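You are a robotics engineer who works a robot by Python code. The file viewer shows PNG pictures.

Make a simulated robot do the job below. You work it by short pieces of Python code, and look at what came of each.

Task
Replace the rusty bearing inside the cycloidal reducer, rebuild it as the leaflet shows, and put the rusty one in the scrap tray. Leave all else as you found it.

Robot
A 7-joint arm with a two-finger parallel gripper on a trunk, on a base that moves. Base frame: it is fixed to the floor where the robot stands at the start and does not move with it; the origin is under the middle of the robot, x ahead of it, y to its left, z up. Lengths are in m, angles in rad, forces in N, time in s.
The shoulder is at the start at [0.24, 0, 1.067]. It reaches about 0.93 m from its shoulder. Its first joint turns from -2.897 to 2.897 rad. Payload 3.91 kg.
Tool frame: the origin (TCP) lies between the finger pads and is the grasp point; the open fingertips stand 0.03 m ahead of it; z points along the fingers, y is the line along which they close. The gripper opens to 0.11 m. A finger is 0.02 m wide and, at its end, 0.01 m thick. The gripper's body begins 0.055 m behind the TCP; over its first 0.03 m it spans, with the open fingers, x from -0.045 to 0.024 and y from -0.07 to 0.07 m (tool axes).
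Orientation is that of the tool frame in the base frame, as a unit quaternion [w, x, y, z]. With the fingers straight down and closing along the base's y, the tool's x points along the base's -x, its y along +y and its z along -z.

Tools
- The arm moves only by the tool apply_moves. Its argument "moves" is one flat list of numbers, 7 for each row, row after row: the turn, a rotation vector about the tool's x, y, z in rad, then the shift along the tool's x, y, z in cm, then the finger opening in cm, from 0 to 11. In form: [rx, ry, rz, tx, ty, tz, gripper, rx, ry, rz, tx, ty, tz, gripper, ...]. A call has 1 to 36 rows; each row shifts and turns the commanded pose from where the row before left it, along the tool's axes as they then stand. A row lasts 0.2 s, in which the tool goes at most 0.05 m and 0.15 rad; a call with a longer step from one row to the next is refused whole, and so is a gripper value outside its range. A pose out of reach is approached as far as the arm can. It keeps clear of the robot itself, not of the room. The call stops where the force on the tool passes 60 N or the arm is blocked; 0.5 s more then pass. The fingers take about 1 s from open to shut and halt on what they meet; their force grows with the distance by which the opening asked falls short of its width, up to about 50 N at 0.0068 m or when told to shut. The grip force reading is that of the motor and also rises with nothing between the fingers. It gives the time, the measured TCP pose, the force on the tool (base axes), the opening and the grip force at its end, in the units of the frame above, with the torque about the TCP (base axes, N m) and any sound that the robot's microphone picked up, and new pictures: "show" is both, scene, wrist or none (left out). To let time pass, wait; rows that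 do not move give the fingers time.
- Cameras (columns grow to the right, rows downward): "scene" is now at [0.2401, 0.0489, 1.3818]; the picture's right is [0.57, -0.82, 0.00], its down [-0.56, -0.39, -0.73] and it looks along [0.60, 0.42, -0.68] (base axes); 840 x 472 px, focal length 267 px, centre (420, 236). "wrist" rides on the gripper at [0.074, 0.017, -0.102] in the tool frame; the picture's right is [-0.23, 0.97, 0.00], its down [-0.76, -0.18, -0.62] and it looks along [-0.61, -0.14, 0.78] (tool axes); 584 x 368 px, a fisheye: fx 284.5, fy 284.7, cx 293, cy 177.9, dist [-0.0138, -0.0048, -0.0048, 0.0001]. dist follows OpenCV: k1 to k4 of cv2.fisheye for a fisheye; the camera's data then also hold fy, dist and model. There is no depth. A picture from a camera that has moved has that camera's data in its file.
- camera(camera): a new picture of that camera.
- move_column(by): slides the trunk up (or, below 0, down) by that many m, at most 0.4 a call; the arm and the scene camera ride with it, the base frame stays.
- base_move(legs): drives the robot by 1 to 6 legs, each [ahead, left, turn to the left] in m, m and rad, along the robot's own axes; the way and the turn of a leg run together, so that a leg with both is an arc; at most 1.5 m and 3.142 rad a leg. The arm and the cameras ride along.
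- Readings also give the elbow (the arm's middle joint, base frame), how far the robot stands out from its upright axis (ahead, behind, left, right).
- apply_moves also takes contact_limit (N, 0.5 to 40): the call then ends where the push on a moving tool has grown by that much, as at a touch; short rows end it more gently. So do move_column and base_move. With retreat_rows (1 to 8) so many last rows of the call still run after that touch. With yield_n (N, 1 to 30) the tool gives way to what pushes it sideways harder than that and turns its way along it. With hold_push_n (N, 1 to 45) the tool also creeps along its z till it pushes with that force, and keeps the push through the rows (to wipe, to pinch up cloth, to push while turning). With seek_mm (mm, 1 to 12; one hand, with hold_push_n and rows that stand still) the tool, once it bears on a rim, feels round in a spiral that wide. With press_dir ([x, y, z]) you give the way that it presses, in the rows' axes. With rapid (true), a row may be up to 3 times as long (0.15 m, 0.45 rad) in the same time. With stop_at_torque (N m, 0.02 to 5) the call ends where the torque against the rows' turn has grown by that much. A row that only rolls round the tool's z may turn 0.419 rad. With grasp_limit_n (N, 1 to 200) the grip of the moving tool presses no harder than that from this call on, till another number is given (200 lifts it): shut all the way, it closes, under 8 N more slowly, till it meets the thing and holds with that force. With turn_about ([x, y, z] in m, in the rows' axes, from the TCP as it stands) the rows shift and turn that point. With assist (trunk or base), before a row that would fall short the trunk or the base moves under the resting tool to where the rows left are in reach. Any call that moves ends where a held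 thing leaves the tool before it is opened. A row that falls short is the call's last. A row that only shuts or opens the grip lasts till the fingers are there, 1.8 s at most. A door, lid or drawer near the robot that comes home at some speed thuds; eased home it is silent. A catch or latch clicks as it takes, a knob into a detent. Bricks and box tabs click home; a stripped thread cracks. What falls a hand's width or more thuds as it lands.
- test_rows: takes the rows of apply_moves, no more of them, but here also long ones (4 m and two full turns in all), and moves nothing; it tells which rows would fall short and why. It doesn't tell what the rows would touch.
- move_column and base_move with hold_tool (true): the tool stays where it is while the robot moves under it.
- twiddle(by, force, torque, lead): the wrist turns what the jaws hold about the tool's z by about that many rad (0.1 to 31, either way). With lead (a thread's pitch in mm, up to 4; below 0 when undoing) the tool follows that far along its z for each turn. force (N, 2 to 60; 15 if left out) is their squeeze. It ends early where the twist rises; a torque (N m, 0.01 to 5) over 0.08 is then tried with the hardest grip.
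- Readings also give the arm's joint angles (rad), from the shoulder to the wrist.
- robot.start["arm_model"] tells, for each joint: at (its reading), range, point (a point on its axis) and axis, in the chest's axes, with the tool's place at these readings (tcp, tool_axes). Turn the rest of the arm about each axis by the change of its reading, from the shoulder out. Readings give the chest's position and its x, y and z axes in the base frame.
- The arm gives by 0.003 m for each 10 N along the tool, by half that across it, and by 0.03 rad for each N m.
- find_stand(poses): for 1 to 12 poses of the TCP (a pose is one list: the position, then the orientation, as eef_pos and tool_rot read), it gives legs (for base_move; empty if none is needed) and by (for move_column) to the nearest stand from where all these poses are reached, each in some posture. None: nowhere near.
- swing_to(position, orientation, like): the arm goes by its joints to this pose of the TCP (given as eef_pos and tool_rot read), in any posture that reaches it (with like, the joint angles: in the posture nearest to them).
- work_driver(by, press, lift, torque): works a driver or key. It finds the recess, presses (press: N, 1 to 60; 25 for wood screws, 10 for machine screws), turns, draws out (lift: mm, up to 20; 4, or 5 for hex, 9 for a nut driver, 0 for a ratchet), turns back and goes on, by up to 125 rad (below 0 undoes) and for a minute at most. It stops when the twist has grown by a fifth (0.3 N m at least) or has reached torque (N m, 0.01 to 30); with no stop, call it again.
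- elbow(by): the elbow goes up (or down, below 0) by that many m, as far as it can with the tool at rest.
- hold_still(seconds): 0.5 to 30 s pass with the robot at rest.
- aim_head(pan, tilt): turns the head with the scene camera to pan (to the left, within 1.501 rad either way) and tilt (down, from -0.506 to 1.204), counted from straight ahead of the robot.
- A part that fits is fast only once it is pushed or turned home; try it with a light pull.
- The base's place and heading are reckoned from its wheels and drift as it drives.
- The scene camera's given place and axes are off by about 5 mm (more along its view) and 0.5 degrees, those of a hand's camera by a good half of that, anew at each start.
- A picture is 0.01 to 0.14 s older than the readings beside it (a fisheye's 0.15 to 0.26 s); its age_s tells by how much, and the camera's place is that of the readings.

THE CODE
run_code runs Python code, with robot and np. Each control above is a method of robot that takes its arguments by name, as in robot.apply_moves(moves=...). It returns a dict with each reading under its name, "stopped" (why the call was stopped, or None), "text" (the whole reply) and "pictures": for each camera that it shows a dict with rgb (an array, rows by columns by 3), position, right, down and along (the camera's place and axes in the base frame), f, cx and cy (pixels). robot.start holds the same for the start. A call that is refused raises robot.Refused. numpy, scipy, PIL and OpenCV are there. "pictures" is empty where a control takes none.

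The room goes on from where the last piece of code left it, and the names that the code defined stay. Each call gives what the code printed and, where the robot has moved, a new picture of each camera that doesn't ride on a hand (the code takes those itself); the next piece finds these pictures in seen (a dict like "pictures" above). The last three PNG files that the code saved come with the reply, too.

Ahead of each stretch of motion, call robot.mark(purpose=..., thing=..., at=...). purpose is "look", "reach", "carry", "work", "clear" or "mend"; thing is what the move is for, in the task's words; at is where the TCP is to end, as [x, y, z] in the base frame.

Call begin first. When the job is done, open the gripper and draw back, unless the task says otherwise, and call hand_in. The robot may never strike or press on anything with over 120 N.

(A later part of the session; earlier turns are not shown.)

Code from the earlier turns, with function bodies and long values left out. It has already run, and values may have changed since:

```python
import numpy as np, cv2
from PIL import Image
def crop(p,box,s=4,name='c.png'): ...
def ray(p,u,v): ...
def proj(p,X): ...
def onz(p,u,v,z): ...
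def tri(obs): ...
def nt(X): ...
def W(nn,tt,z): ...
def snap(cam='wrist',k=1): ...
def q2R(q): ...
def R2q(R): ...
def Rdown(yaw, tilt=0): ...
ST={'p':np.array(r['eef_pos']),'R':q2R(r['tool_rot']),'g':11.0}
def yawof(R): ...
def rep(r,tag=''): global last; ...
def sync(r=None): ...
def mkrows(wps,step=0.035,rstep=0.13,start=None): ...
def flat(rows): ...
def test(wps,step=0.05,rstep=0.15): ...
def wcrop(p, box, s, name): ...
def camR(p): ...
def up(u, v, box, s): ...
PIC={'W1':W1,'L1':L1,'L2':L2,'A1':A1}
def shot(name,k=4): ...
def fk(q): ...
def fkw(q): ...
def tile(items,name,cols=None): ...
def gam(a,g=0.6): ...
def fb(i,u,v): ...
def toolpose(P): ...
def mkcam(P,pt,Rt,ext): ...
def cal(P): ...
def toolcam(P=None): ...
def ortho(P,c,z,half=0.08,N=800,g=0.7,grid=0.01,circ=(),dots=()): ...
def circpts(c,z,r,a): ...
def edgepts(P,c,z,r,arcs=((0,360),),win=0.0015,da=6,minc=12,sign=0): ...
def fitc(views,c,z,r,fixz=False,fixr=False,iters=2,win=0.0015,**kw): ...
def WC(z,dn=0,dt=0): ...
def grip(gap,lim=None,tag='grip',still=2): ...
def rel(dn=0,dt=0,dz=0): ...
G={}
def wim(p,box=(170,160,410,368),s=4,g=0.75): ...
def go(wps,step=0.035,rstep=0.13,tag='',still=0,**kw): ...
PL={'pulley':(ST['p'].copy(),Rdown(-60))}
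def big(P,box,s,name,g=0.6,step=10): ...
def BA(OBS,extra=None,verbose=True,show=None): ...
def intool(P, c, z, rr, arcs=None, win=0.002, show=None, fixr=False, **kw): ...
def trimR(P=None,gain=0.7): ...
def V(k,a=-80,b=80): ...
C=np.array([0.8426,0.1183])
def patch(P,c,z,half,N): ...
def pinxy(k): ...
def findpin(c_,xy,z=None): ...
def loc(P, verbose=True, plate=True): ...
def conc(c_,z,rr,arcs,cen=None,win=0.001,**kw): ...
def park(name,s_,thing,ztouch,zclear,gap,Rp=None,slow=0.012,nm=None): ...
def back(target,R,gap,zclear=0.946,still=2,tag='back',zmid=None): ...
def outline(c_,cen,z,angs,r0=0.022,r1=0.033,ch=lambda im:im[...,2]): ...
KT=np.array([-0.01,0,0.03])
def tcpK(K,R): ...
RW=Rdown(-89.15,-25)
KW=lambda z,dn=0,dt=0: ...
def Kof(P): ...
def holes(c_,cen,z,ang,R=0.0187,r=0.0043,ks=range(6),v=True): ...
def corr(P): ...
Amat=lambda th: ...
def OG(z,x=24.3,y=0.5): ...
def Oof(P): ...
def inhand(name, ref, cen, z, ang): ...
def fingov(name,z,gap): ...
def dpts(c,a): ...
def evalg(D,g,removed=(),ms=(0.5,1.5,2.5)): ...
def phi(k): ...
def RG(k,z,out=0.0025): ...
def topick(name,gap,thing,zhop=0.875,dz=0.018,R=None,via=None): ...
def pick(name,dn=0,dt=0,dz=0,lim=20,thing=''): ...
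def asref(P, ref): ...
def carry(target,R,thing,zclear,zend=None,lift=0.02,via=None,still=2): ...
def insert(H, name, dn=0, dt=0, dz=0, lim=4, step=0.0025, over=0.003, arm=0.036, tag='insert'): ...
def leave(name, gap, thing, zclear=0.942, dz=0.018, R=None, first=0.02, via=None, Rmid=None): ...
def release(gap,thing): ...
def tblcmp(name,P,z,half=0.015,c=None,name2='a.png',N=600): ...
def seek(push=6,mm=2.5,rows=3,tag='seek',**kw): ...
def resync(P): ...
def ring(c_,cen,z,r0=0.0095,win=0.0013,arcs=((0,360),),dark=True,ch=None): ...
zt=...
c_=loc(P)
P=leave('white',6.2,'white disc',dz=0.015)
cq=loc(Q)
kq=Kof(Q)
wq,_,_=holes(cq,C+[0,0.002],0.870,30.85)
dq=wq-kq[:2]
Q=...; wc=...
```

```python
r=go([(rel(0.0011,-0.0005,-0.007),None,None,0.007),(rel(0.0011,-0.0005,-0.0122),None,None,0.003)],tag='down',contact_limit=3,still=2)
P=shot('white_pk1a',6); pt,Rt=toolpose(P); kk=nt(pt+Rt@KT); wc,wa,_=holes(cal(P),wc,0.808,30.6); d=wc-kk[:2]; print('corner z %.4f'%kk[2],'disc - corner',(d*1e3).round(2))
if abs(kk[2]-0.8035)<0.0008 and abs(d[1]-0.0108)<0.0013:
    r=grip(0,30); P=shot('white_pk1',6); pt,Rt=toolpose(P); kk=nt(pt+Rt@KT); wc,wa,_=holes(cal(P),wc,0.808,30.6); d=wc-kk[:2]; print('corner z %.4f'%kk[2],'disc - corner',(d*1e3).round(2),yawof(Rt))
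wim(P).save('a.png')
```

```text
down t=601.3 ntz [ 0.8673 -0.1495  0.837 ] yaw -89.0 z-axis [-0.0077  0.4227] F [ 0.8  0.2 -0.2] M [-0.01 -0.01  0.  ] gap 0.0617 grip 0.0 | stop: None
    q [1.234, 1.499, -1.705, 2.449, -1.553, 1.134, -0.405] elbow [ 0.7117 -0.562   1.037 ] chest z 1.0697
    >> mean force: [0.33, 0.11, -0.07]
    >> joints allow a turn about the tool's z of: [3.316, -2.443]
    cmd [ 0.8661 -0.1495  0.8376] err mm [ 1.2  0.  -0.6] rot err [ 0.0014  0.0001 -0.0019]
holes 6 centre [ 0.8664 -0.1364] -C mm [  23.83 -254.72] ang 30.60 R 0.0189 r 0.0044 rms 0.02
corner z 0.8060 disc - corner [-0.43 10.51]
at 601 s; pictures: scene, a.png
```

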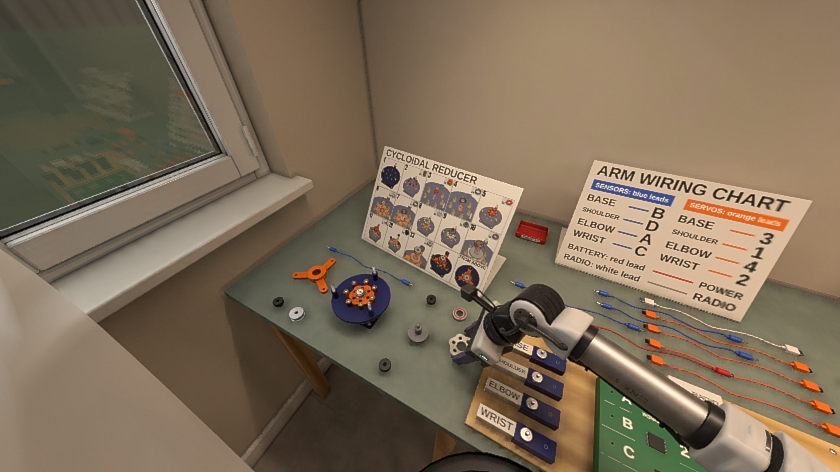

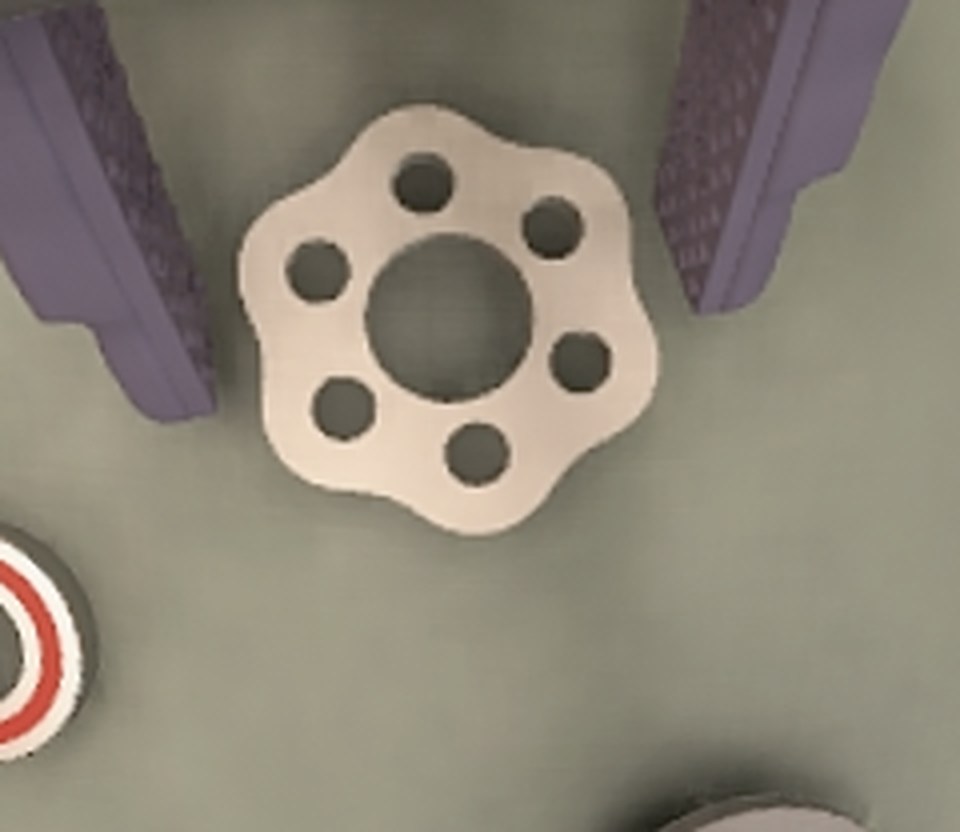

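```python
r=go([(rel(-0.0002,-0.0002,-0.0022),None,None,0.003)],tag='down',contact_limit=3,still=1)
r=grip(0,30); P=shot('white_pk1',6); pt,Rt=toolpose(P); kk=nt(pt+Rt@KT); wc,wa,_=holes(cal(P),wc,0.808,30.6); d=wc-kk[:2]; print('corner z %.4f'%kk[2],'disc - corner',(d*1e3).round(2),yawof(Rt))
P['dz']=0; holes(asref(P,'d2_g'),C+[0,0.0012],0.870,30.6)
tile([wim(PIC['d2_g'],s=3),wim(P,s=3)],'a.png')
```

```text
down t=602.0 ntz [ 0.8668 -0.1491  0.8334] yaw -89.0 z-axis [-0.0077  0.4227] F [0.5 0.2 0.1] M [ 0.01 -0.    0.01] gap 0.0617 grip 0.1 | stop: None
    q [1.234, 1.496, -1.714, 2.449, -1.56, 1.131, -0.407] elbow [ 0.7116 -0.5627  1.0395] chest z 1.0697
    >> joints allow a turn about the tool's z of: [3.316, -2.443]
    cmd [ 0.8659 -0.1497  0.8354] err mm [ 0.9  0.6 -2. ] rot err [ 0.0014  0.0001 -0.0019]
grip t=603.4 ntz [ 0.8668 -0.1491  0.8333] yaw -89.0 z-axis [-0.0077  0.4227] F [1.3 0.1 0. ] M [-0.    0.02 -0.01] gap 0.0528 grip 28.4 | stop: None
    q [1.234, 1.496, -1.714, 2.449, -1.56, 1.131, -0.407] elbow [ 0.7116 -0.5627  1.0395] chest z 1.0697
    >> mean force: [-0.26, -0.1, 0.07]
    >> joints allow a turn about the tool's z of: [3.316, -2.443]
holes 6 centre [ 0.8668 -0.1355] -C mm [  24.2  -253.83] ang 30.77 R 0.0187 r 0.0043 rms 0.02
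corner z 0.8018 disc - corner [ 0.04 10.71] -89.12969054487542
holes 6 centre [0.8422 0.1194] -C mm [-0.44  1.11] ang 30.85 R 0.0188 r 0.0044 rms 0.02
at 603 s; pictures: scene, a.png
```

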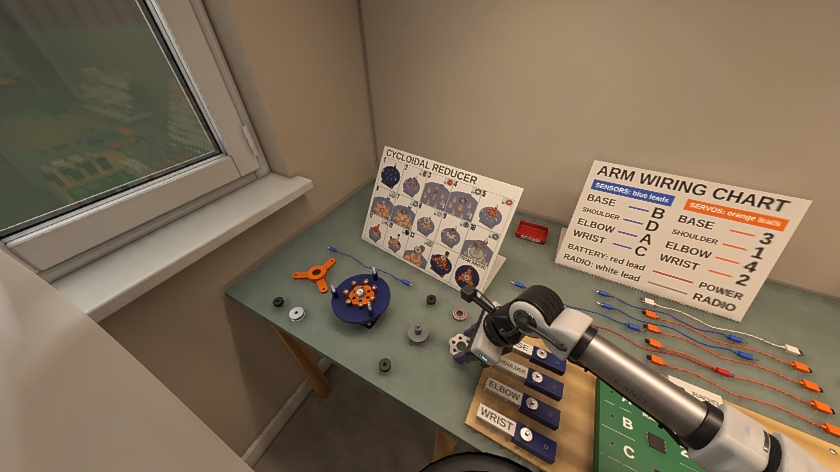

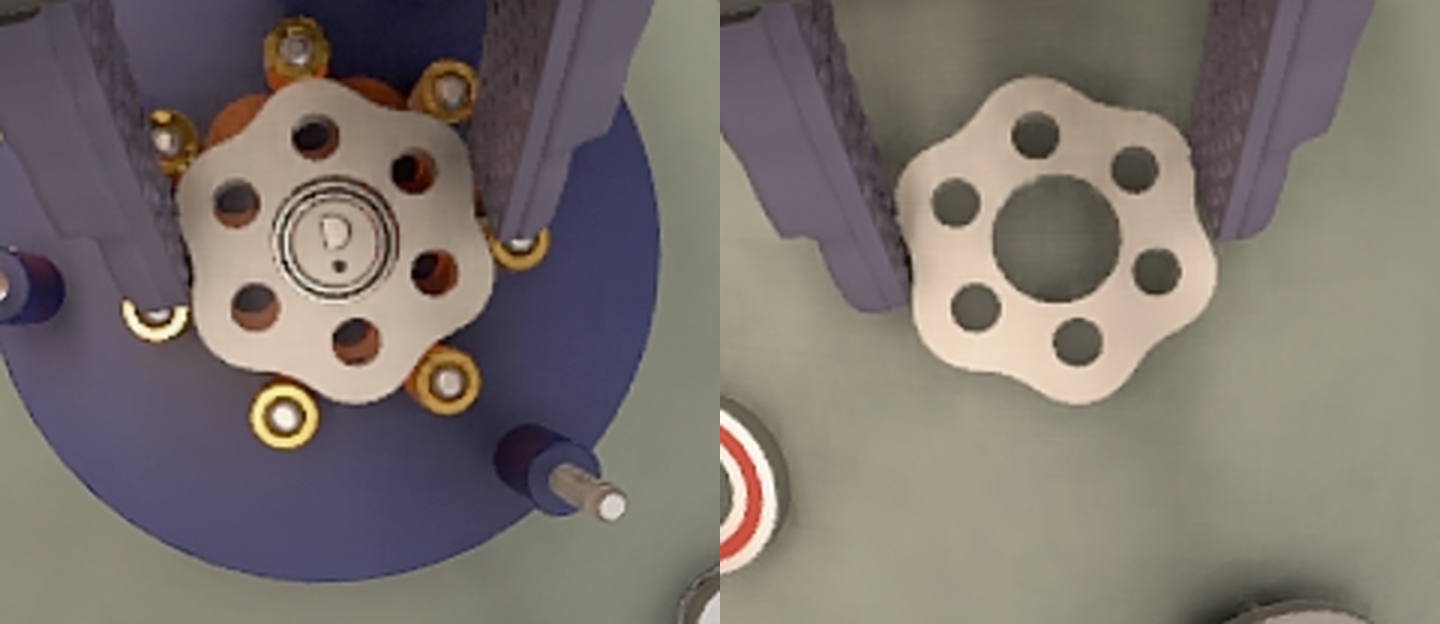

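```python
gp,gR=G['white']['pose']; q=nt(gp)
r=carry(W(q[0]+0.0003,q[1],0.9095),RW,'white disc',0.955,zend=0.8963)
H=shot('white_h',8); c_=loc(H); k=Kof(H); holes(c_,k[:2]+[0,0.0107],k[2]+0.0058,30.7); x=ring(c_,C+[0.0005,0.0012],0.8695,arcs=((-200,20),))
wim(H).save('a.png')
```

```text
carry t=607.3 ntz [0.8406 0.1055 0.9084] yaw -89.0 z-axis [-0.0077  0.4227] F [-0.   1.2 -0.4] M [ 0.01 -0.03 -0.02] gap 0.0528 grip 28.0 | stop: None
    q [0.387, 1.758, -1.59, 2.234, -1.557, 1.019, 0.29] elbow [ 0.9032 -0.3369  1.1368] chest z 1.0703
    >> mean force: [0.16, 0.35, -0.48]
    >> joints allow a turn about the tool's z of: [2.793, -3.142]
    cmd [0.8425 0.1053 0.9095] err mm [-2.   0.2 -1.1] rot err [ 0.0014  0.0001 -0.0019]
loc: pins 2 edge 24 shift mm [ 0.89 -0.15 -0.71] rot [-0.2  0.   0.1] tool-C mm [ -0.96 -14.06] z 0.9085 yaw -89.13 tilt [ -6.9 422.8] cost 5.7
corner - C mm [ -1.03 -10.44] z 0.8771 finger level diff mm -0.03
holes 6 centre [0.8416 0.1186] -C mm [-1.05  0.26] ang 30.75 R 0.0187 r 0.0043 rms 0.03
ring [0.8432 0.1192 0.0095] -C mm [0.55 0.93] n 35 med 0.10
at 607 s; pictures: scene, a.png
```

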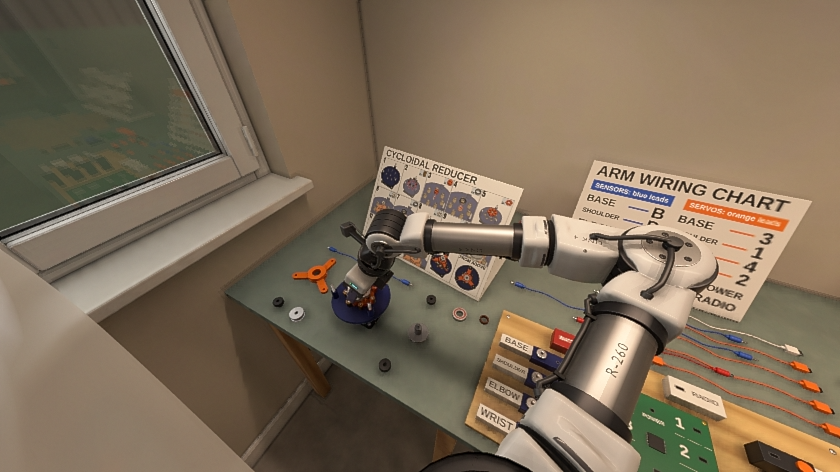

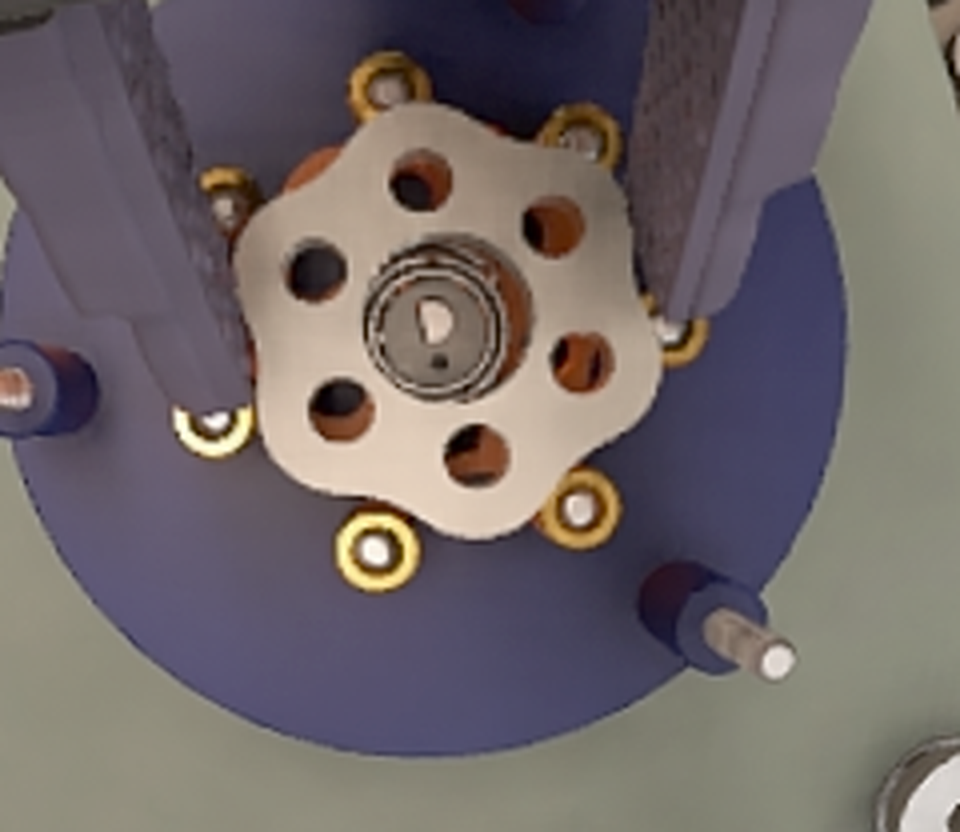

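```python
r=go([(rel(0.0014,0.0007,-0.001),None),(rel(0.0014,0.0007,-0.0038),None,None,0.002)],tag='lower',contact_limit=3,still=2)
H=shot('white_h2',8); c_=loc(H); k=Kof(H); wd,_,_=holes(c_,k[:2]+[0,0.0107],k[2]+0.0058,30.7); x=ring(c_,C+[0.0005,0.0012],0.8695)
e=x[:2]-wd; print('bearing - disc',e*1e3)
if np.linalg.norm(e)<0.0012:
    e=e*0.6
    r=go([(rel(e[0],e[1],-0.0005),None),(rel(e[0],e[1],-(k[2]-0.8649)-0.002),None,None,0.0016)],tag='insert',contact_limit=3)
    H=shot('white_in',8); c_=loc(H); k=Kof(H); wd,_,_=holes(c_,k[:2]+[0,0.0107],k[2]+0.0058,30.7); x=ring(c_,C+[0.0005,0.0012],0.8695)
wim(H).save('a.png')
```

```text
lower t=608.5 ntz [0.8433 0.1072 0.9055] yaw -89.0 z-axis [-0.0077  0.4227] F [-0.8  0.1  0.1] M [-0.01  0.03 -0.03] gap 0.0528 grip 28.2 | stop: None
    q [0.382, 1.752, -1.599, 2.225, -1.564, 1.016, 0.288] elbow [ 0.9028 -0.3316  1.133 ] chest z 1.0703
    >> mean force: [0.74, -0.16, -0.18]
    >> joints allow a turn about the tool's z of: [2.793, -3.142]
    cmd [0.8439 0.106  0.9057] err mm [-0.6  1.2 -0.2] rot err [ 0.0014  0.0001 -0.0019]
loc: pins 4 edge 21 shift mm [-0.34  0.12 -1.77] rot [-0.1  0.1 -0.9] tool-C mm [  0.62 -11.92] z 0.9037 yaw -89.15 tilt [ -6.6 422.4] cost 9.0
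corner - C mm [ 0.56 -8.31] z 0.8723 finger level diff mm -0.02
holes 6 centre [0.8432 0.1207] -C mm [0.55 2.39] ang 30.74 R 0.0187 r 0.0043 rms 0.03
ring [0.8431 0.1196 0.0095] -C mm [0.53 1.34] n 60 med 0.09
bearing - disc [-0.0182 -1.0409]
insert t=610.1 ntz [0.8439 0.1066 0.8973] yaw -89.0 z-axis [-0.0077  0.4227] F [0.9 0.  2.2] M [-0.   -0.01 -0.05] gap 0.0528 grip 27.6 | stop: None
    q [0.382, 1.744, -1.618, 2.227, -1.585, 1.005, 0.29] elbow [ 0.9007 -0.3352  1.1285] chest z 1.0703
    >> joints allow a turn about the tool's z of: [2.618, -3.142]
    cmd [0.8439 0.1054 0.8963] err mm [-0.1  1.2  1. ] rot err [ 0.0014  0.0001 -0.0019]
loc: pins 3 edge 20 shift mm [-0.05  0.16  0.01] rot [-0.1  0.1 -0.6] tool-C mm [  1.2  -12.73] z 0.8973 yaw -89.09 tilt [ -6.8 423.1] cost 2.4
corner - C mm [ 1.14 -9.1 ] z 0.8659 finger level diff mm -0.01
holes 6 centre [0.8437 0.1199] -C mm [1.13 1.6 ] ang 30.78 R 0.0187 r 0.0043 rms 0.03
ring [0.8431 0.1196 0.0095] -C mm [0.51 1.3 ] n 60 med 0.09
at 610 s; pictures: scene, a.png
```

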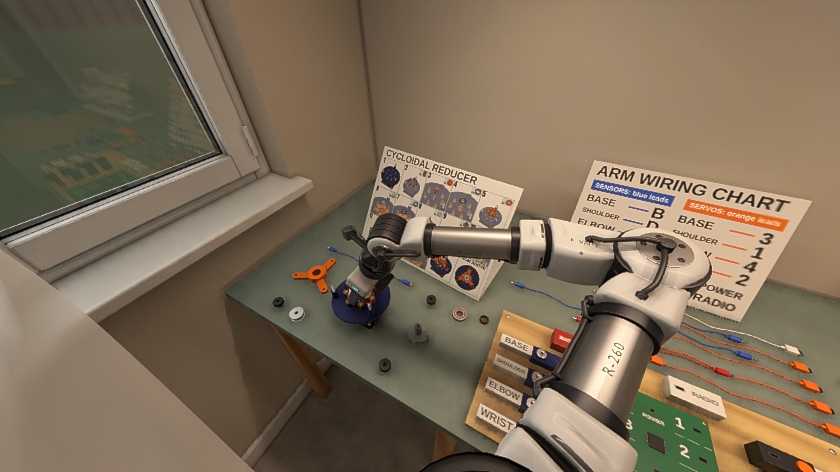

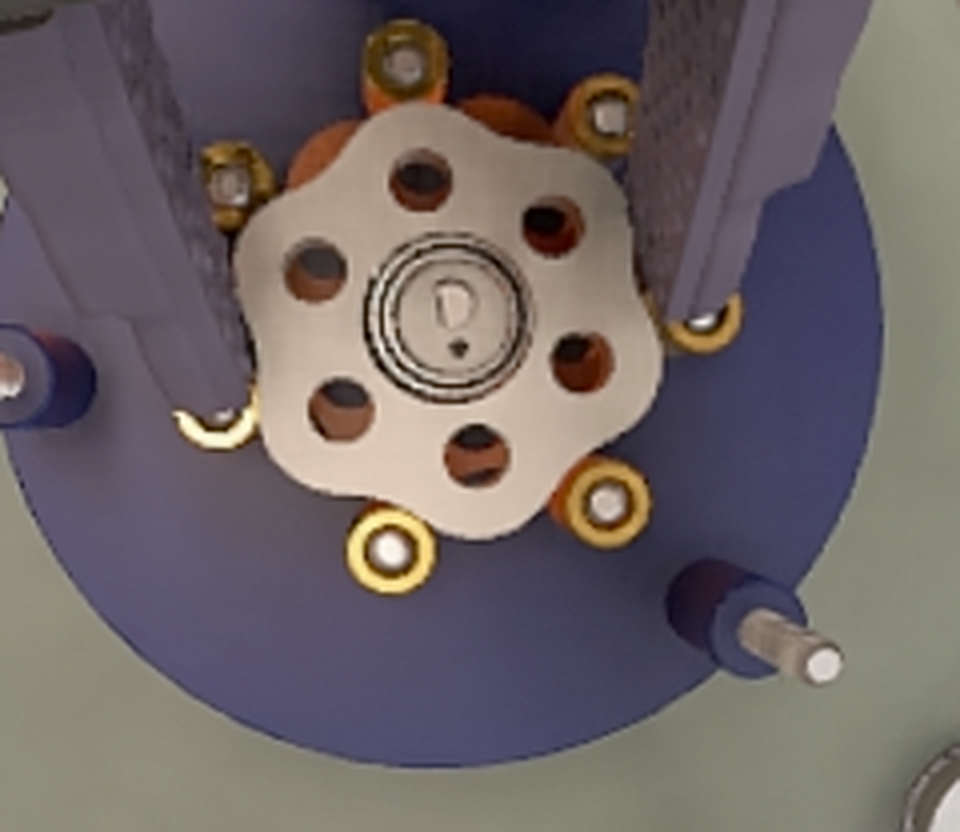

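```python
tile([wim(PIC[k],s=3) for k in ('of0','of_p1','flange_rel')],'a.png')
S=snap('scene',6); uv=proj(S,W(0.845,-0.035,0.81))[0]; im=Image.fromarray(gam(S['rgb'],0.7)).crop((int(uv[0])-25,int(uv[1])-25,int(uv[0])+25,int(uv[1])+25)).resize((600,600),Image.BICUBIC)
tile([im,ortho(cal(PIC['cam2_pk0']),(0.845,-0.035),0.81,0.04,600),ortho(cal(PIC['r5_rel']),(0.845,-0.035),0.81,0.04,600)],'b.png')
```

```text
at 610 s; pictures: b.png
```

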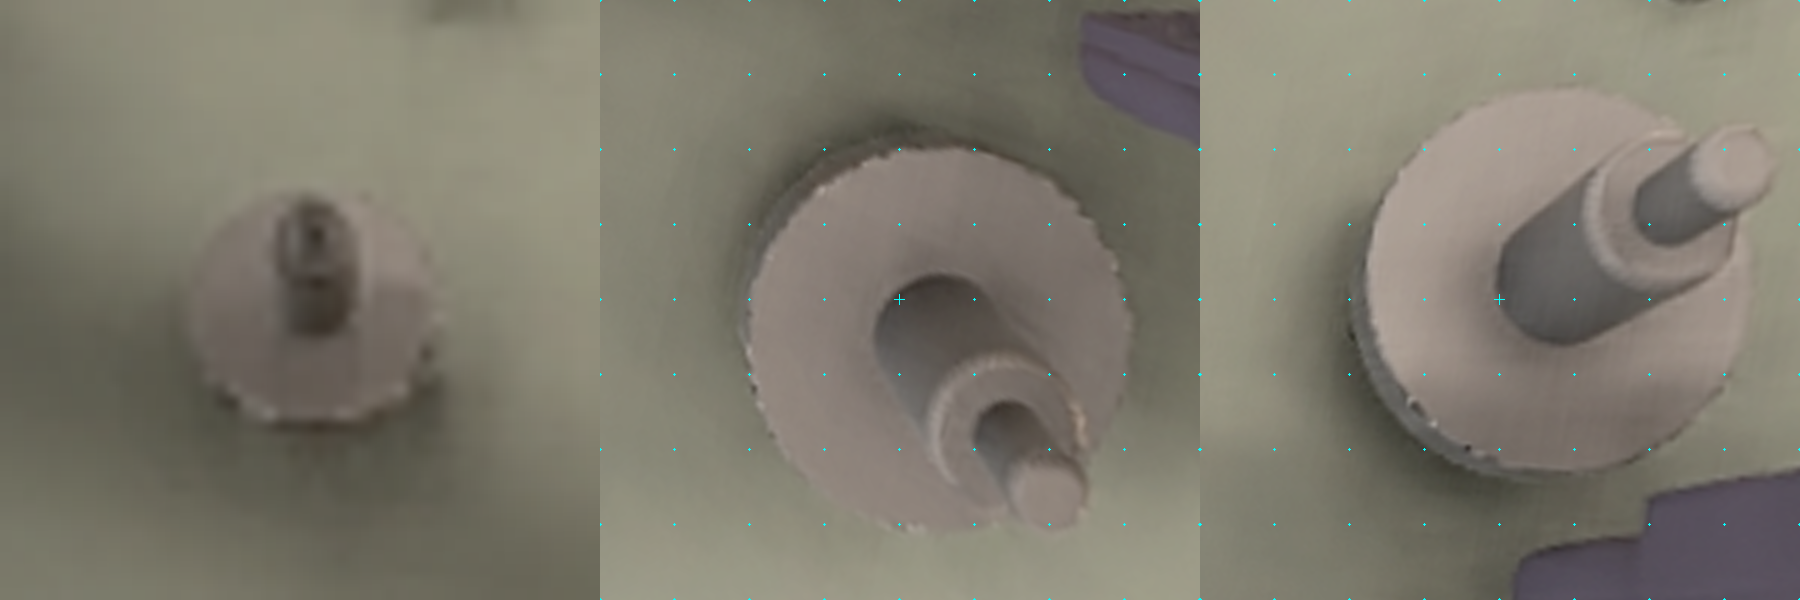

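```python
for k in ('cam2_h','brg2_h','brg2_done','c20','c21'):
    try:
        print(k); holes(loc(PIC[k],False),C+[0,-0.0025],0.862,30.7)
    except Exception as e: print('fail')
tile([ortho(loc(PIC[k],False),C,0.862,0.03,700,grid=0.005,circ=[(C[0]+0.0187*np.cos(a),C[1]-0.0027+0.0187*np.sin(a),0.0043) for a in np.radians(30.7+60*np.arange(6))]) for k in ('d2_g','white_in')],'a.png')
```

```text
cam2_h
holes 4 centre [0.8426 0.1157] -C mm [-0.05 -2.58] ang 30.47 R 0.0187 r 0.0043 rms 0.06
brg2_h
holes 4 centre [0.8424 0.1159] -C mm [-0.2 -2.4] ang 30.51 R 0.0186 r 0.0043 rms 0.10
brg2_done
holes 4 centre [0.8424 0.1161] -C mm [-0.16 -2.17] ang 29.79 R 0.0186 r 0.0041 rms 0.34
c20
holes 5 centre [0.8428 0.1162] -C mm [ 0.15 -2.05] ang 30.56 R 0.0187 r 0.0043 rms 0.05
c21
holes 3 centre [0.8426 0.1156] -C mm [ 0.01 -2.68] ang 30.69 R 0.0194 r 0.0043 rms 0.65
at 610 s; pictures: a.png
```

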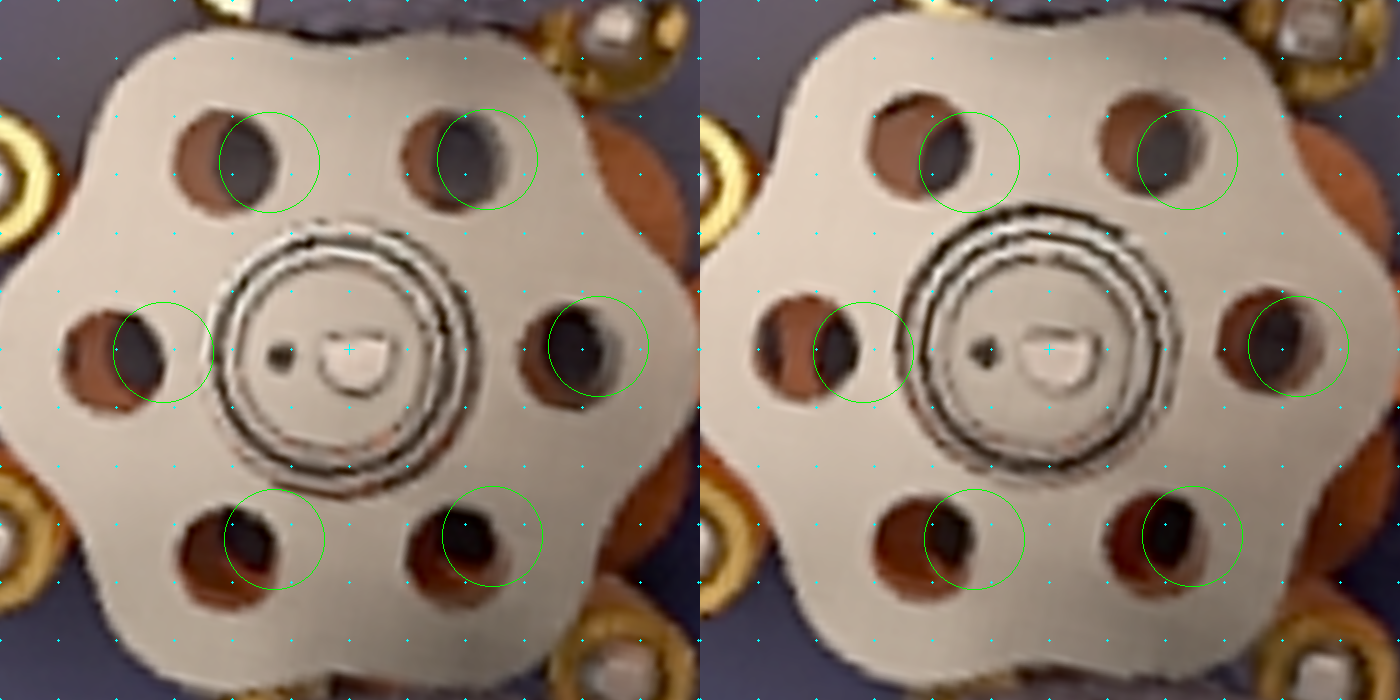

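```python
r=go([(rel(-0.0009,-0.0006,0.0005),None)],tag='trim',contact_limit=5,still=1)
release(5.9,'white disc')
P=shot('white_done',8); c_=loc(P); wd,_,_=holes(c_,C+[0.0003,0.0012],0.870,30.7); x=ring(c_,C+[0.0005,0.0012],0.8695)
tile([ortho(loc(PIC[k],False),C,0.862,0.04,700,grid=0.005,circ=[(C[0]+0.0187*np.cos(a),C[1]-0.0027+0.0187*np.sin(a),0.0043) for a in np.radians(30.7+60*np.arange(6))]) for k in ('d2_g','white_done')],'a.png')
```

```text
trim t=610.8 ntz [0.8432 0.1045 0.8963] yaw -89.0 z-axis [-0.0077  0.4227] F [ 0.4  0.5 -0.6] M [ 0.03  0.02 -0.01] gap 0.0528 grip 27.7 | stop: None
    q [0.384, 1.744, -1.618, 2.232, -1.587, 1.005, 0.293] elbow [ 0.9029 -0.3356  1.1294] chest z 1.0702
    >> joints allow a turn about the tool's z of: [2.618, -3.142]
    cmd [0.843  0.1048 0.8968] err mm [ 0.2 -0.3 -0.5] rot err [ 0.0014  0.0001 -0.0019]
open t=611.8 ntz [0.8431 0.1044 0.8962] yaw -89.0 z-axis [-0.0077  0.4227] F [ 0.6 -0.1 -0.5] M [ 0.   -0.02  0.  ] gap 0.0619 grip 0.1 | stop: None
    q [0.384, 1.744, -1.618, 2.232, -1.587, 1.005, 0.293] elbow [ 0.9029 -0.3356  1.1294] chest z 1.0703
    >> mean force: [0.08, -0.25, 0.04]
    >> joints allow a turn about the tool's z of: [2.618, -3.142]
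loc: pins 5 edge 20 shift mm [-0.68  0.58 -0.75] rot [-0.3  0.3 -1. ] tool-C mm [ -0.43 -13.58] z 0.8961 yaw -89.15 tilt [ -6.4 422.3] cost 4.6
holes 6 centre [0.8424 0.1194] -C mm [-0.16  1.05] ang 30.73 R 0.0187 r 0.0043 rms 0.03
ring [0.8428 0.1197 0.0095] -C mm [0.2  1.37] n 60 med 0.10
at 612 s; pictures: scene, a.png
```

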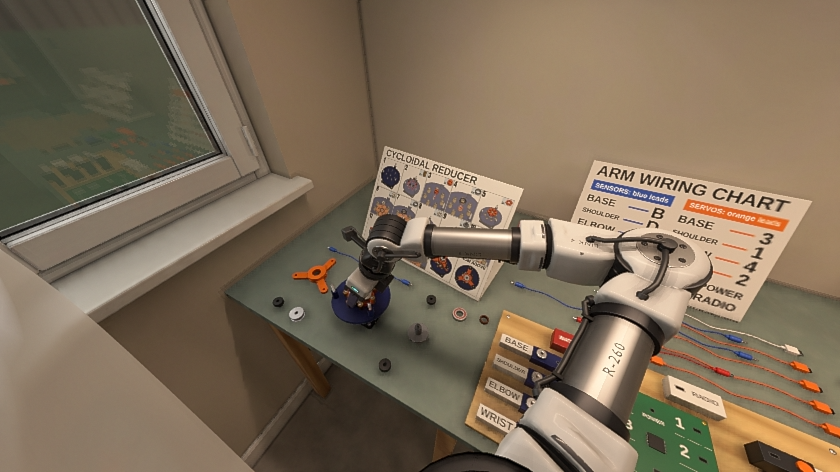

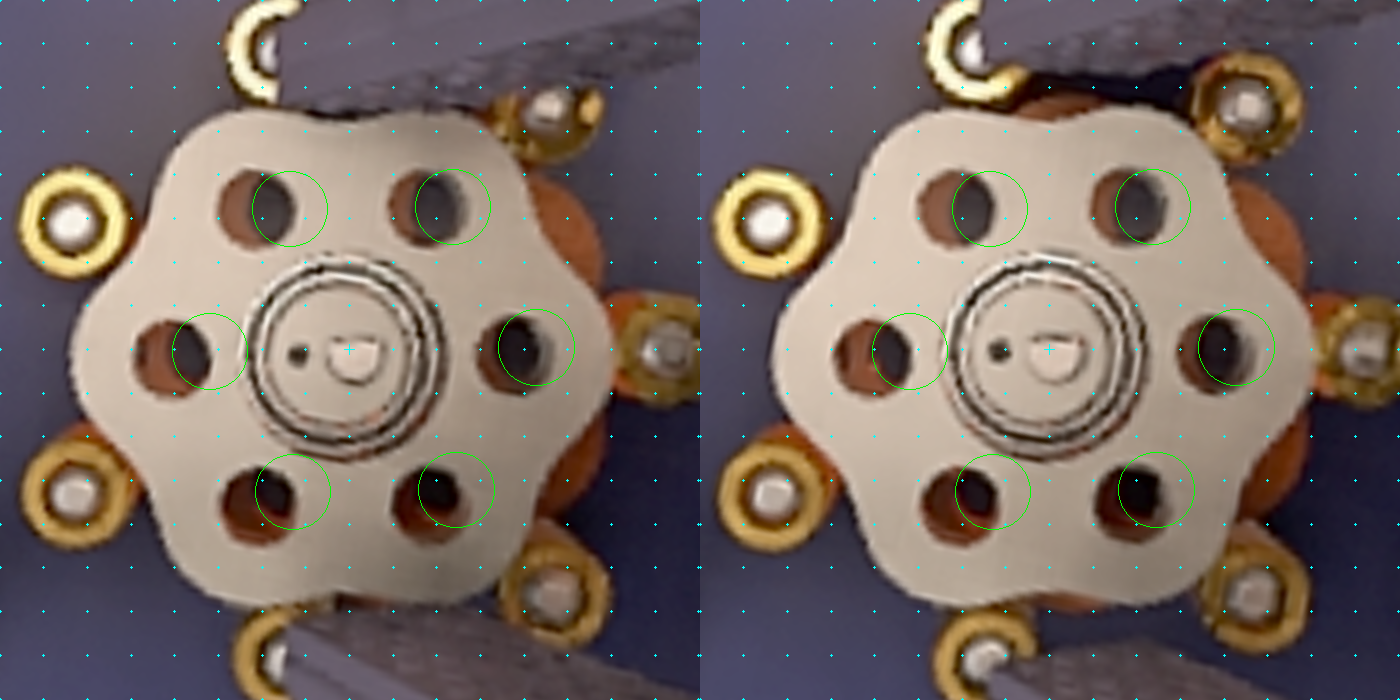

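```python
P=leave('flange',2.8,'output flange',zclear=0.946,dz=0.016)
ztop=0.876-(G['flange']['pose'][0][2]-toolpose(PIC['flange_set'])[0][2]); print('flange top on table',ztop)
for k in ('flange_set','flange_rel','flange_pk0'):
    Q=PIC[k]; print(k); x,d=intool(Q,(0.845,-0.035),ztop,0.0235,arcs=((-150,-115),(115,150),(-45,45)),win=0.003)
tblcmp('flange',P,ztop,half=0.035)
```

```text
to flange t=615.9 ntz [ 0.8442 -0.0332  0.8659] yaw 1.2 z-axis [0.0026 0.0037] F [ 0.3  0.4 -0.3] M [0.02 0.   0.01] gap 0.0286 grip 0.2 | stop: None
    q [0.55, 1.702, -1.621, 2.339, -1.515, 1.443, -1.379] elbow [ 0.8816 -0.3902  1.1138] chest z 1.0703
    >> mean force: [-0.16, 0.05, -0.8]
    >> joints allow a turn about the tool's z of: [4.363, -1.571]
    cmd [ 0.845  -0.035   0.8679] err mm [-0.8  1.8 -2. ] rot err [-0.0036 -0.0026 -0.0029]
flange top on table 0.8196623223126824
flange_set
circle [ 0.8441 -0.0364  0.8197  0.024 ] n [17] med err mm 0.17
   centre - tool axis (n,t) mm [-1.58  0.03]  tool [ 0.8457 -0.0364  0.8522]
flange_rel
circle [ 0.8438 -0.0363  0.8197  0.0241] n [22] med err mm 0.16
   centre - tool axis (n,t) mm [-1.89  0.33]  tool [ 0.8456 -0.0365  0.8521]
flange_pk0
circle [ 0.8435 -0.0368  0.8197  0.024 ] n [25] med err mm 0.18
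   centre - tool axis (n,t) mm [-1.   -2.49]  tool [ 0.8444 -0.0344  0.8663]
tool now - tool at release mm [-1.2  2.1 14.2]
at 616 s; pictures: scene, a.png
```

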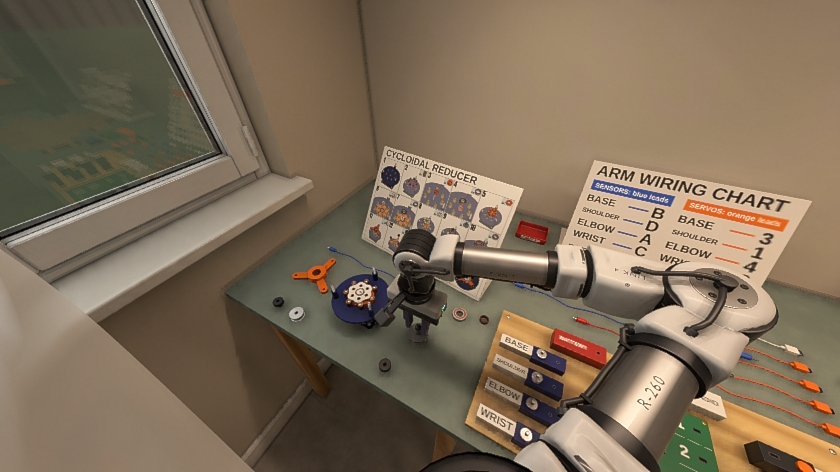

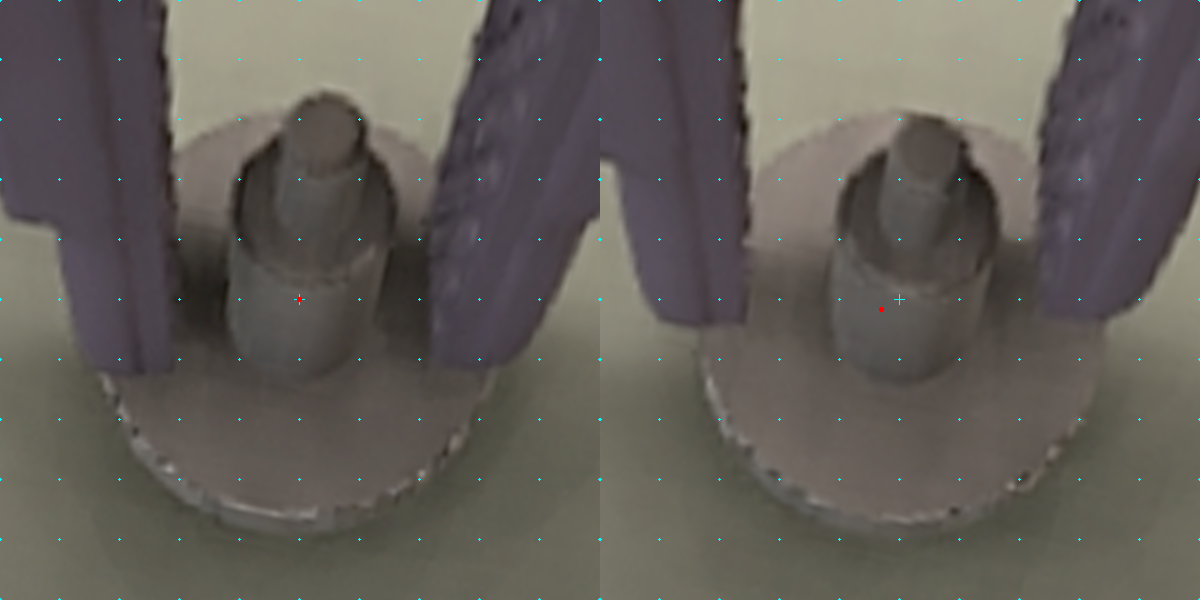

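```python
b=nt(ST['p'])[:2]+[0.0007,-0.0024]; z1=PL['flange'][0][2]
r=go([(W(*b,z1+0.007),None,None,0.009),(W(*b,z1+0.0003),None,None,0.003)],tag='down',contact_limit=3,still=2)
P=shot('flange_pk1a',6); x,d=intool(P,(0.8436,-0.0365),ztop,0.024,arcs=((-150,-115),(115,150),(-45,45)),win=0.002)
if abs(d[1])<0.0012:
    r=grip(0,30); P=shot('flange_pk1',6); x,d=intool(P,(0.8436,-0.0365),ztop,0.024,arcs=((-150,-115),(115,150),(-45,45)),win=0.002)
tile([wim(PIC[k],box=(220,160,360,330),s=4) for k in ('of_g','flange_set')]+[wim(P,box=(220,160,360,330),s=4)],'a.png')
print(yawof(G['flange']['pose'][1]),yawof(toolpose(PIC['flange_set'])[1]),yawof(toolpose(P)[1]),nt(G['flange']['pose'][0]))
```

```text
down t=617.5 ntz [ 0.8452 -0.0352  0.8522] yaw 1.1 z-axis [0.0003 0.002 ] F [-0.5 -0.5  0.5] M [ 0.   -0.03  0.  ] gap 0.0286 grip 0.1 | stop: None
    q [0.553, 1.677, -1.653, 2.339, -1.553, 1.436, -1.381] elbow [ 0.8843 -0.392   1.1062] chest z 1.0677
    >> mean force: [-0.28, 0.01, 0.12]
    >> joints allow a turn about the tool's z of: [4.363, -1.571]
    cmd [ 0.8457 -0.0374  0.8522] err mm [-0.5  2.2  0. ] rot err [-0.002  -0.0003 -0.0009]
circle [ 0.8443 -0.0353  0.8197  0.0241] n [22] med err mm 0.09
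   centre - tool axis (n,t) mm [-1.42  0.12]  tool [ 0.8457 -0.0355  0.8525]
grip t=618.9 ntz [ 0.8451 -0.0351  0.8522] yaw 1.1 z-axis [0.0003 0.002 ] F [-0.1  0.   0. ] M [-0.01  0.    0.01] gap 0.015 grip 29.1 | stop: None
    q [0.553, 1.677, -1.653, 2.339, -1.553, 1.436, -1.381] elbow [ 0.8843 -0.392   1.1062] chest z 1.0676
    >> mean force: [-0.03, -0.25, -0.11]
    >> joints allow a turn about the tool's z of: [4.363, -1.571]
circle [ 0.8449 -0.0361  0.8197  0.024 ] n [17] med err mm 0.13
   centre - tool axis (n,t) mm [-0.68 -0.65]  tool [ 0.8456 -0.0355  0.8524]
1.063915754271046 1.0495567217483446 1.0590431334636723 [0.8437 0.1171 0.9085]
at 619 s; pictures: scene, a.png
```

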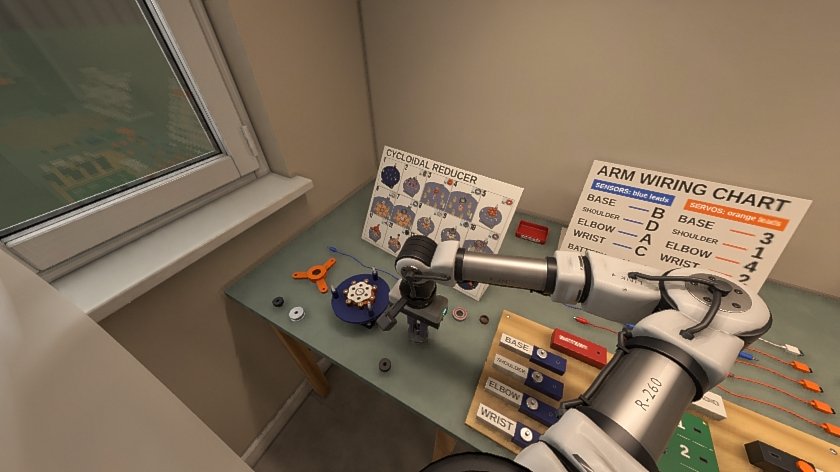

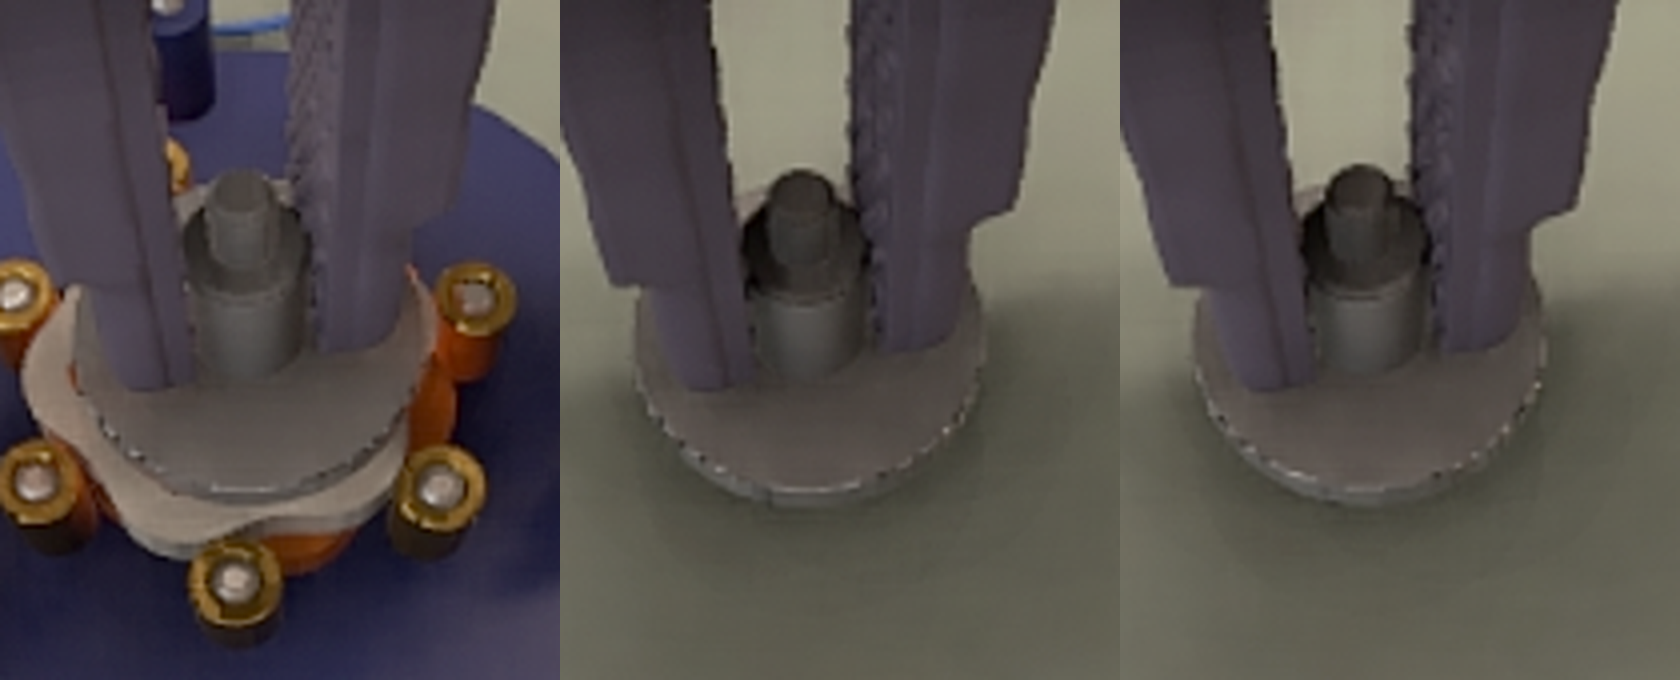

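```python
gp,gR=G['flange']['pose']; q=nt(gp); RF=PL['flange'][1]
r=carry(W(q[0]-0.0006,q[1]-0.0012,0.9265),RF,'output flange',0.965,zend=0.9087)
H=shot('flange_h',8); c_=loc(H); print(nt(H['loc'][0]-gp)*1e3, nt(gR[:,2]))
wim(H).save('a.png')
```

```text
carry t=622.2 ntz [0.8426 0.1172 0.9249] yaw 1.1 z-axis [0.0003 0.002 ] F [-0.4 -0.3 -0.3] M [-0.01  0.03  0.03] gap 0.015 grip 28.9 | stop: None
    q [0.106, 1.794, -1.553, 1.977, -1.36, 1.497, -1.295] elbow [ 0.9153 -0.2393  1.1505] chest z 1.0677
    >> mean force: [-0.1, 0.42, -0.96]
    >> joints allow a turn about the tool's z of: [4.363, -1.745]
    cmd [0.8431 0.1159 0.9265] err mm [-0.5  1.3 -1.6] rot err [-0.002  -0.0003 -0.0009]
loc: pins 5 edge 35 shift mm [ 0.13 -0.19 -0.14] rot [ 0.9 -0.6  0.7] tool-C mm [ 0.83 -1.68] z 0.9250 yaw 1.07 tilt [2.4 3.1] cost 5.2
[-0.312  -0.4979 16.5333] [ 0.0017 -0.0014 -1.    ]
at 622 s; pictures: scene, a.png
```

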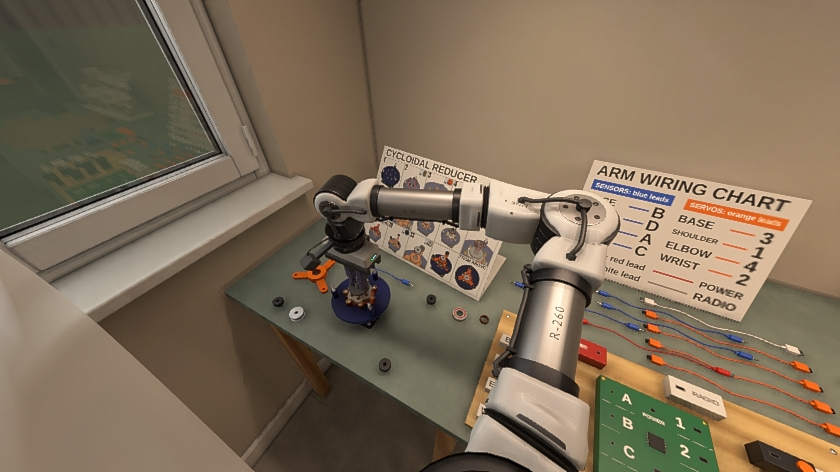

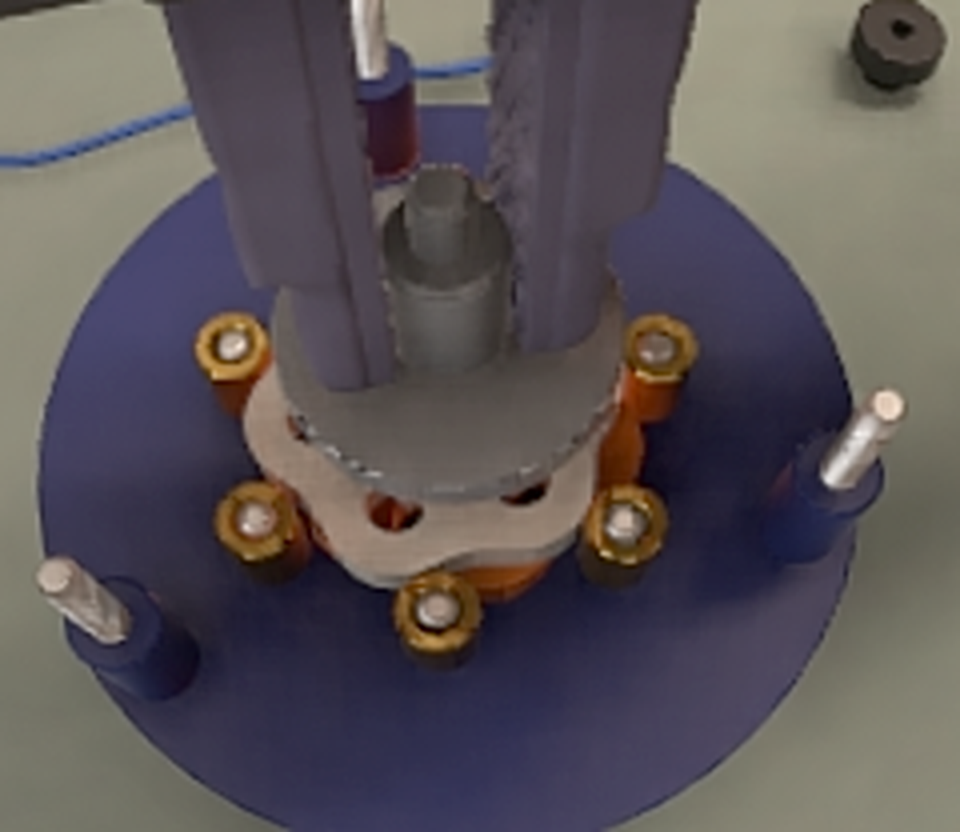

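```python
P=insert(H,'flange',0.0005,0.00035,0.0002,lim=3,step=0.002,over=0.002,arm=0.052)
tile([wim(PIC['of_g'],s=3),wim(P,s=3)],'a.png')
```

```text
lateral corr mm [-0.22 -0.09] depth mm 16.3
insert t=623.7 ntz [0.8428 0.1164 0.9206] yaw 1.1 z-axis [0.0003 0.002 ] F [-0.3 -0.5  0. ] M [0.01 0.01 0.  ] gap 0.015 grip 29.1 | stop: stopped in row 5: the force on the tool changed by as much as was asked; the commanded pose now lies on the row's line, as far along as the tool got
    q [0.106, 1.791, -1.559, 1.983, -1.367, 1.492, -1.292] elbow [ 0.9127 -0.2383  1.1447] chest z 1.0676
    >> joints allow a turn about the tool's z of: [4.363, -1.745]
    >> stopped in row 5: the force on the tool changed by as much as was asked; the commanded pose now lies on the row's line, as far along as the tool got
    cmd [0.8429 0.1158 0.9206] err mm [-0.1  0.5  0. ] rot err [-0.002  -0.0003 -0.0009]
loc: pins 5 edge 33 shift mm [-0.59 -0.39  0.07] rot [ 1.  -0.6  0.4] tool-C mm [-0.11 -2.3 ] z 0.9210 yaw 1.01 tilt [2.3 2.7] cost 4.8
tool - seated ref mm [-1.25 -1.11 12.35]
at 624 s; pictures: scene, a.png
```

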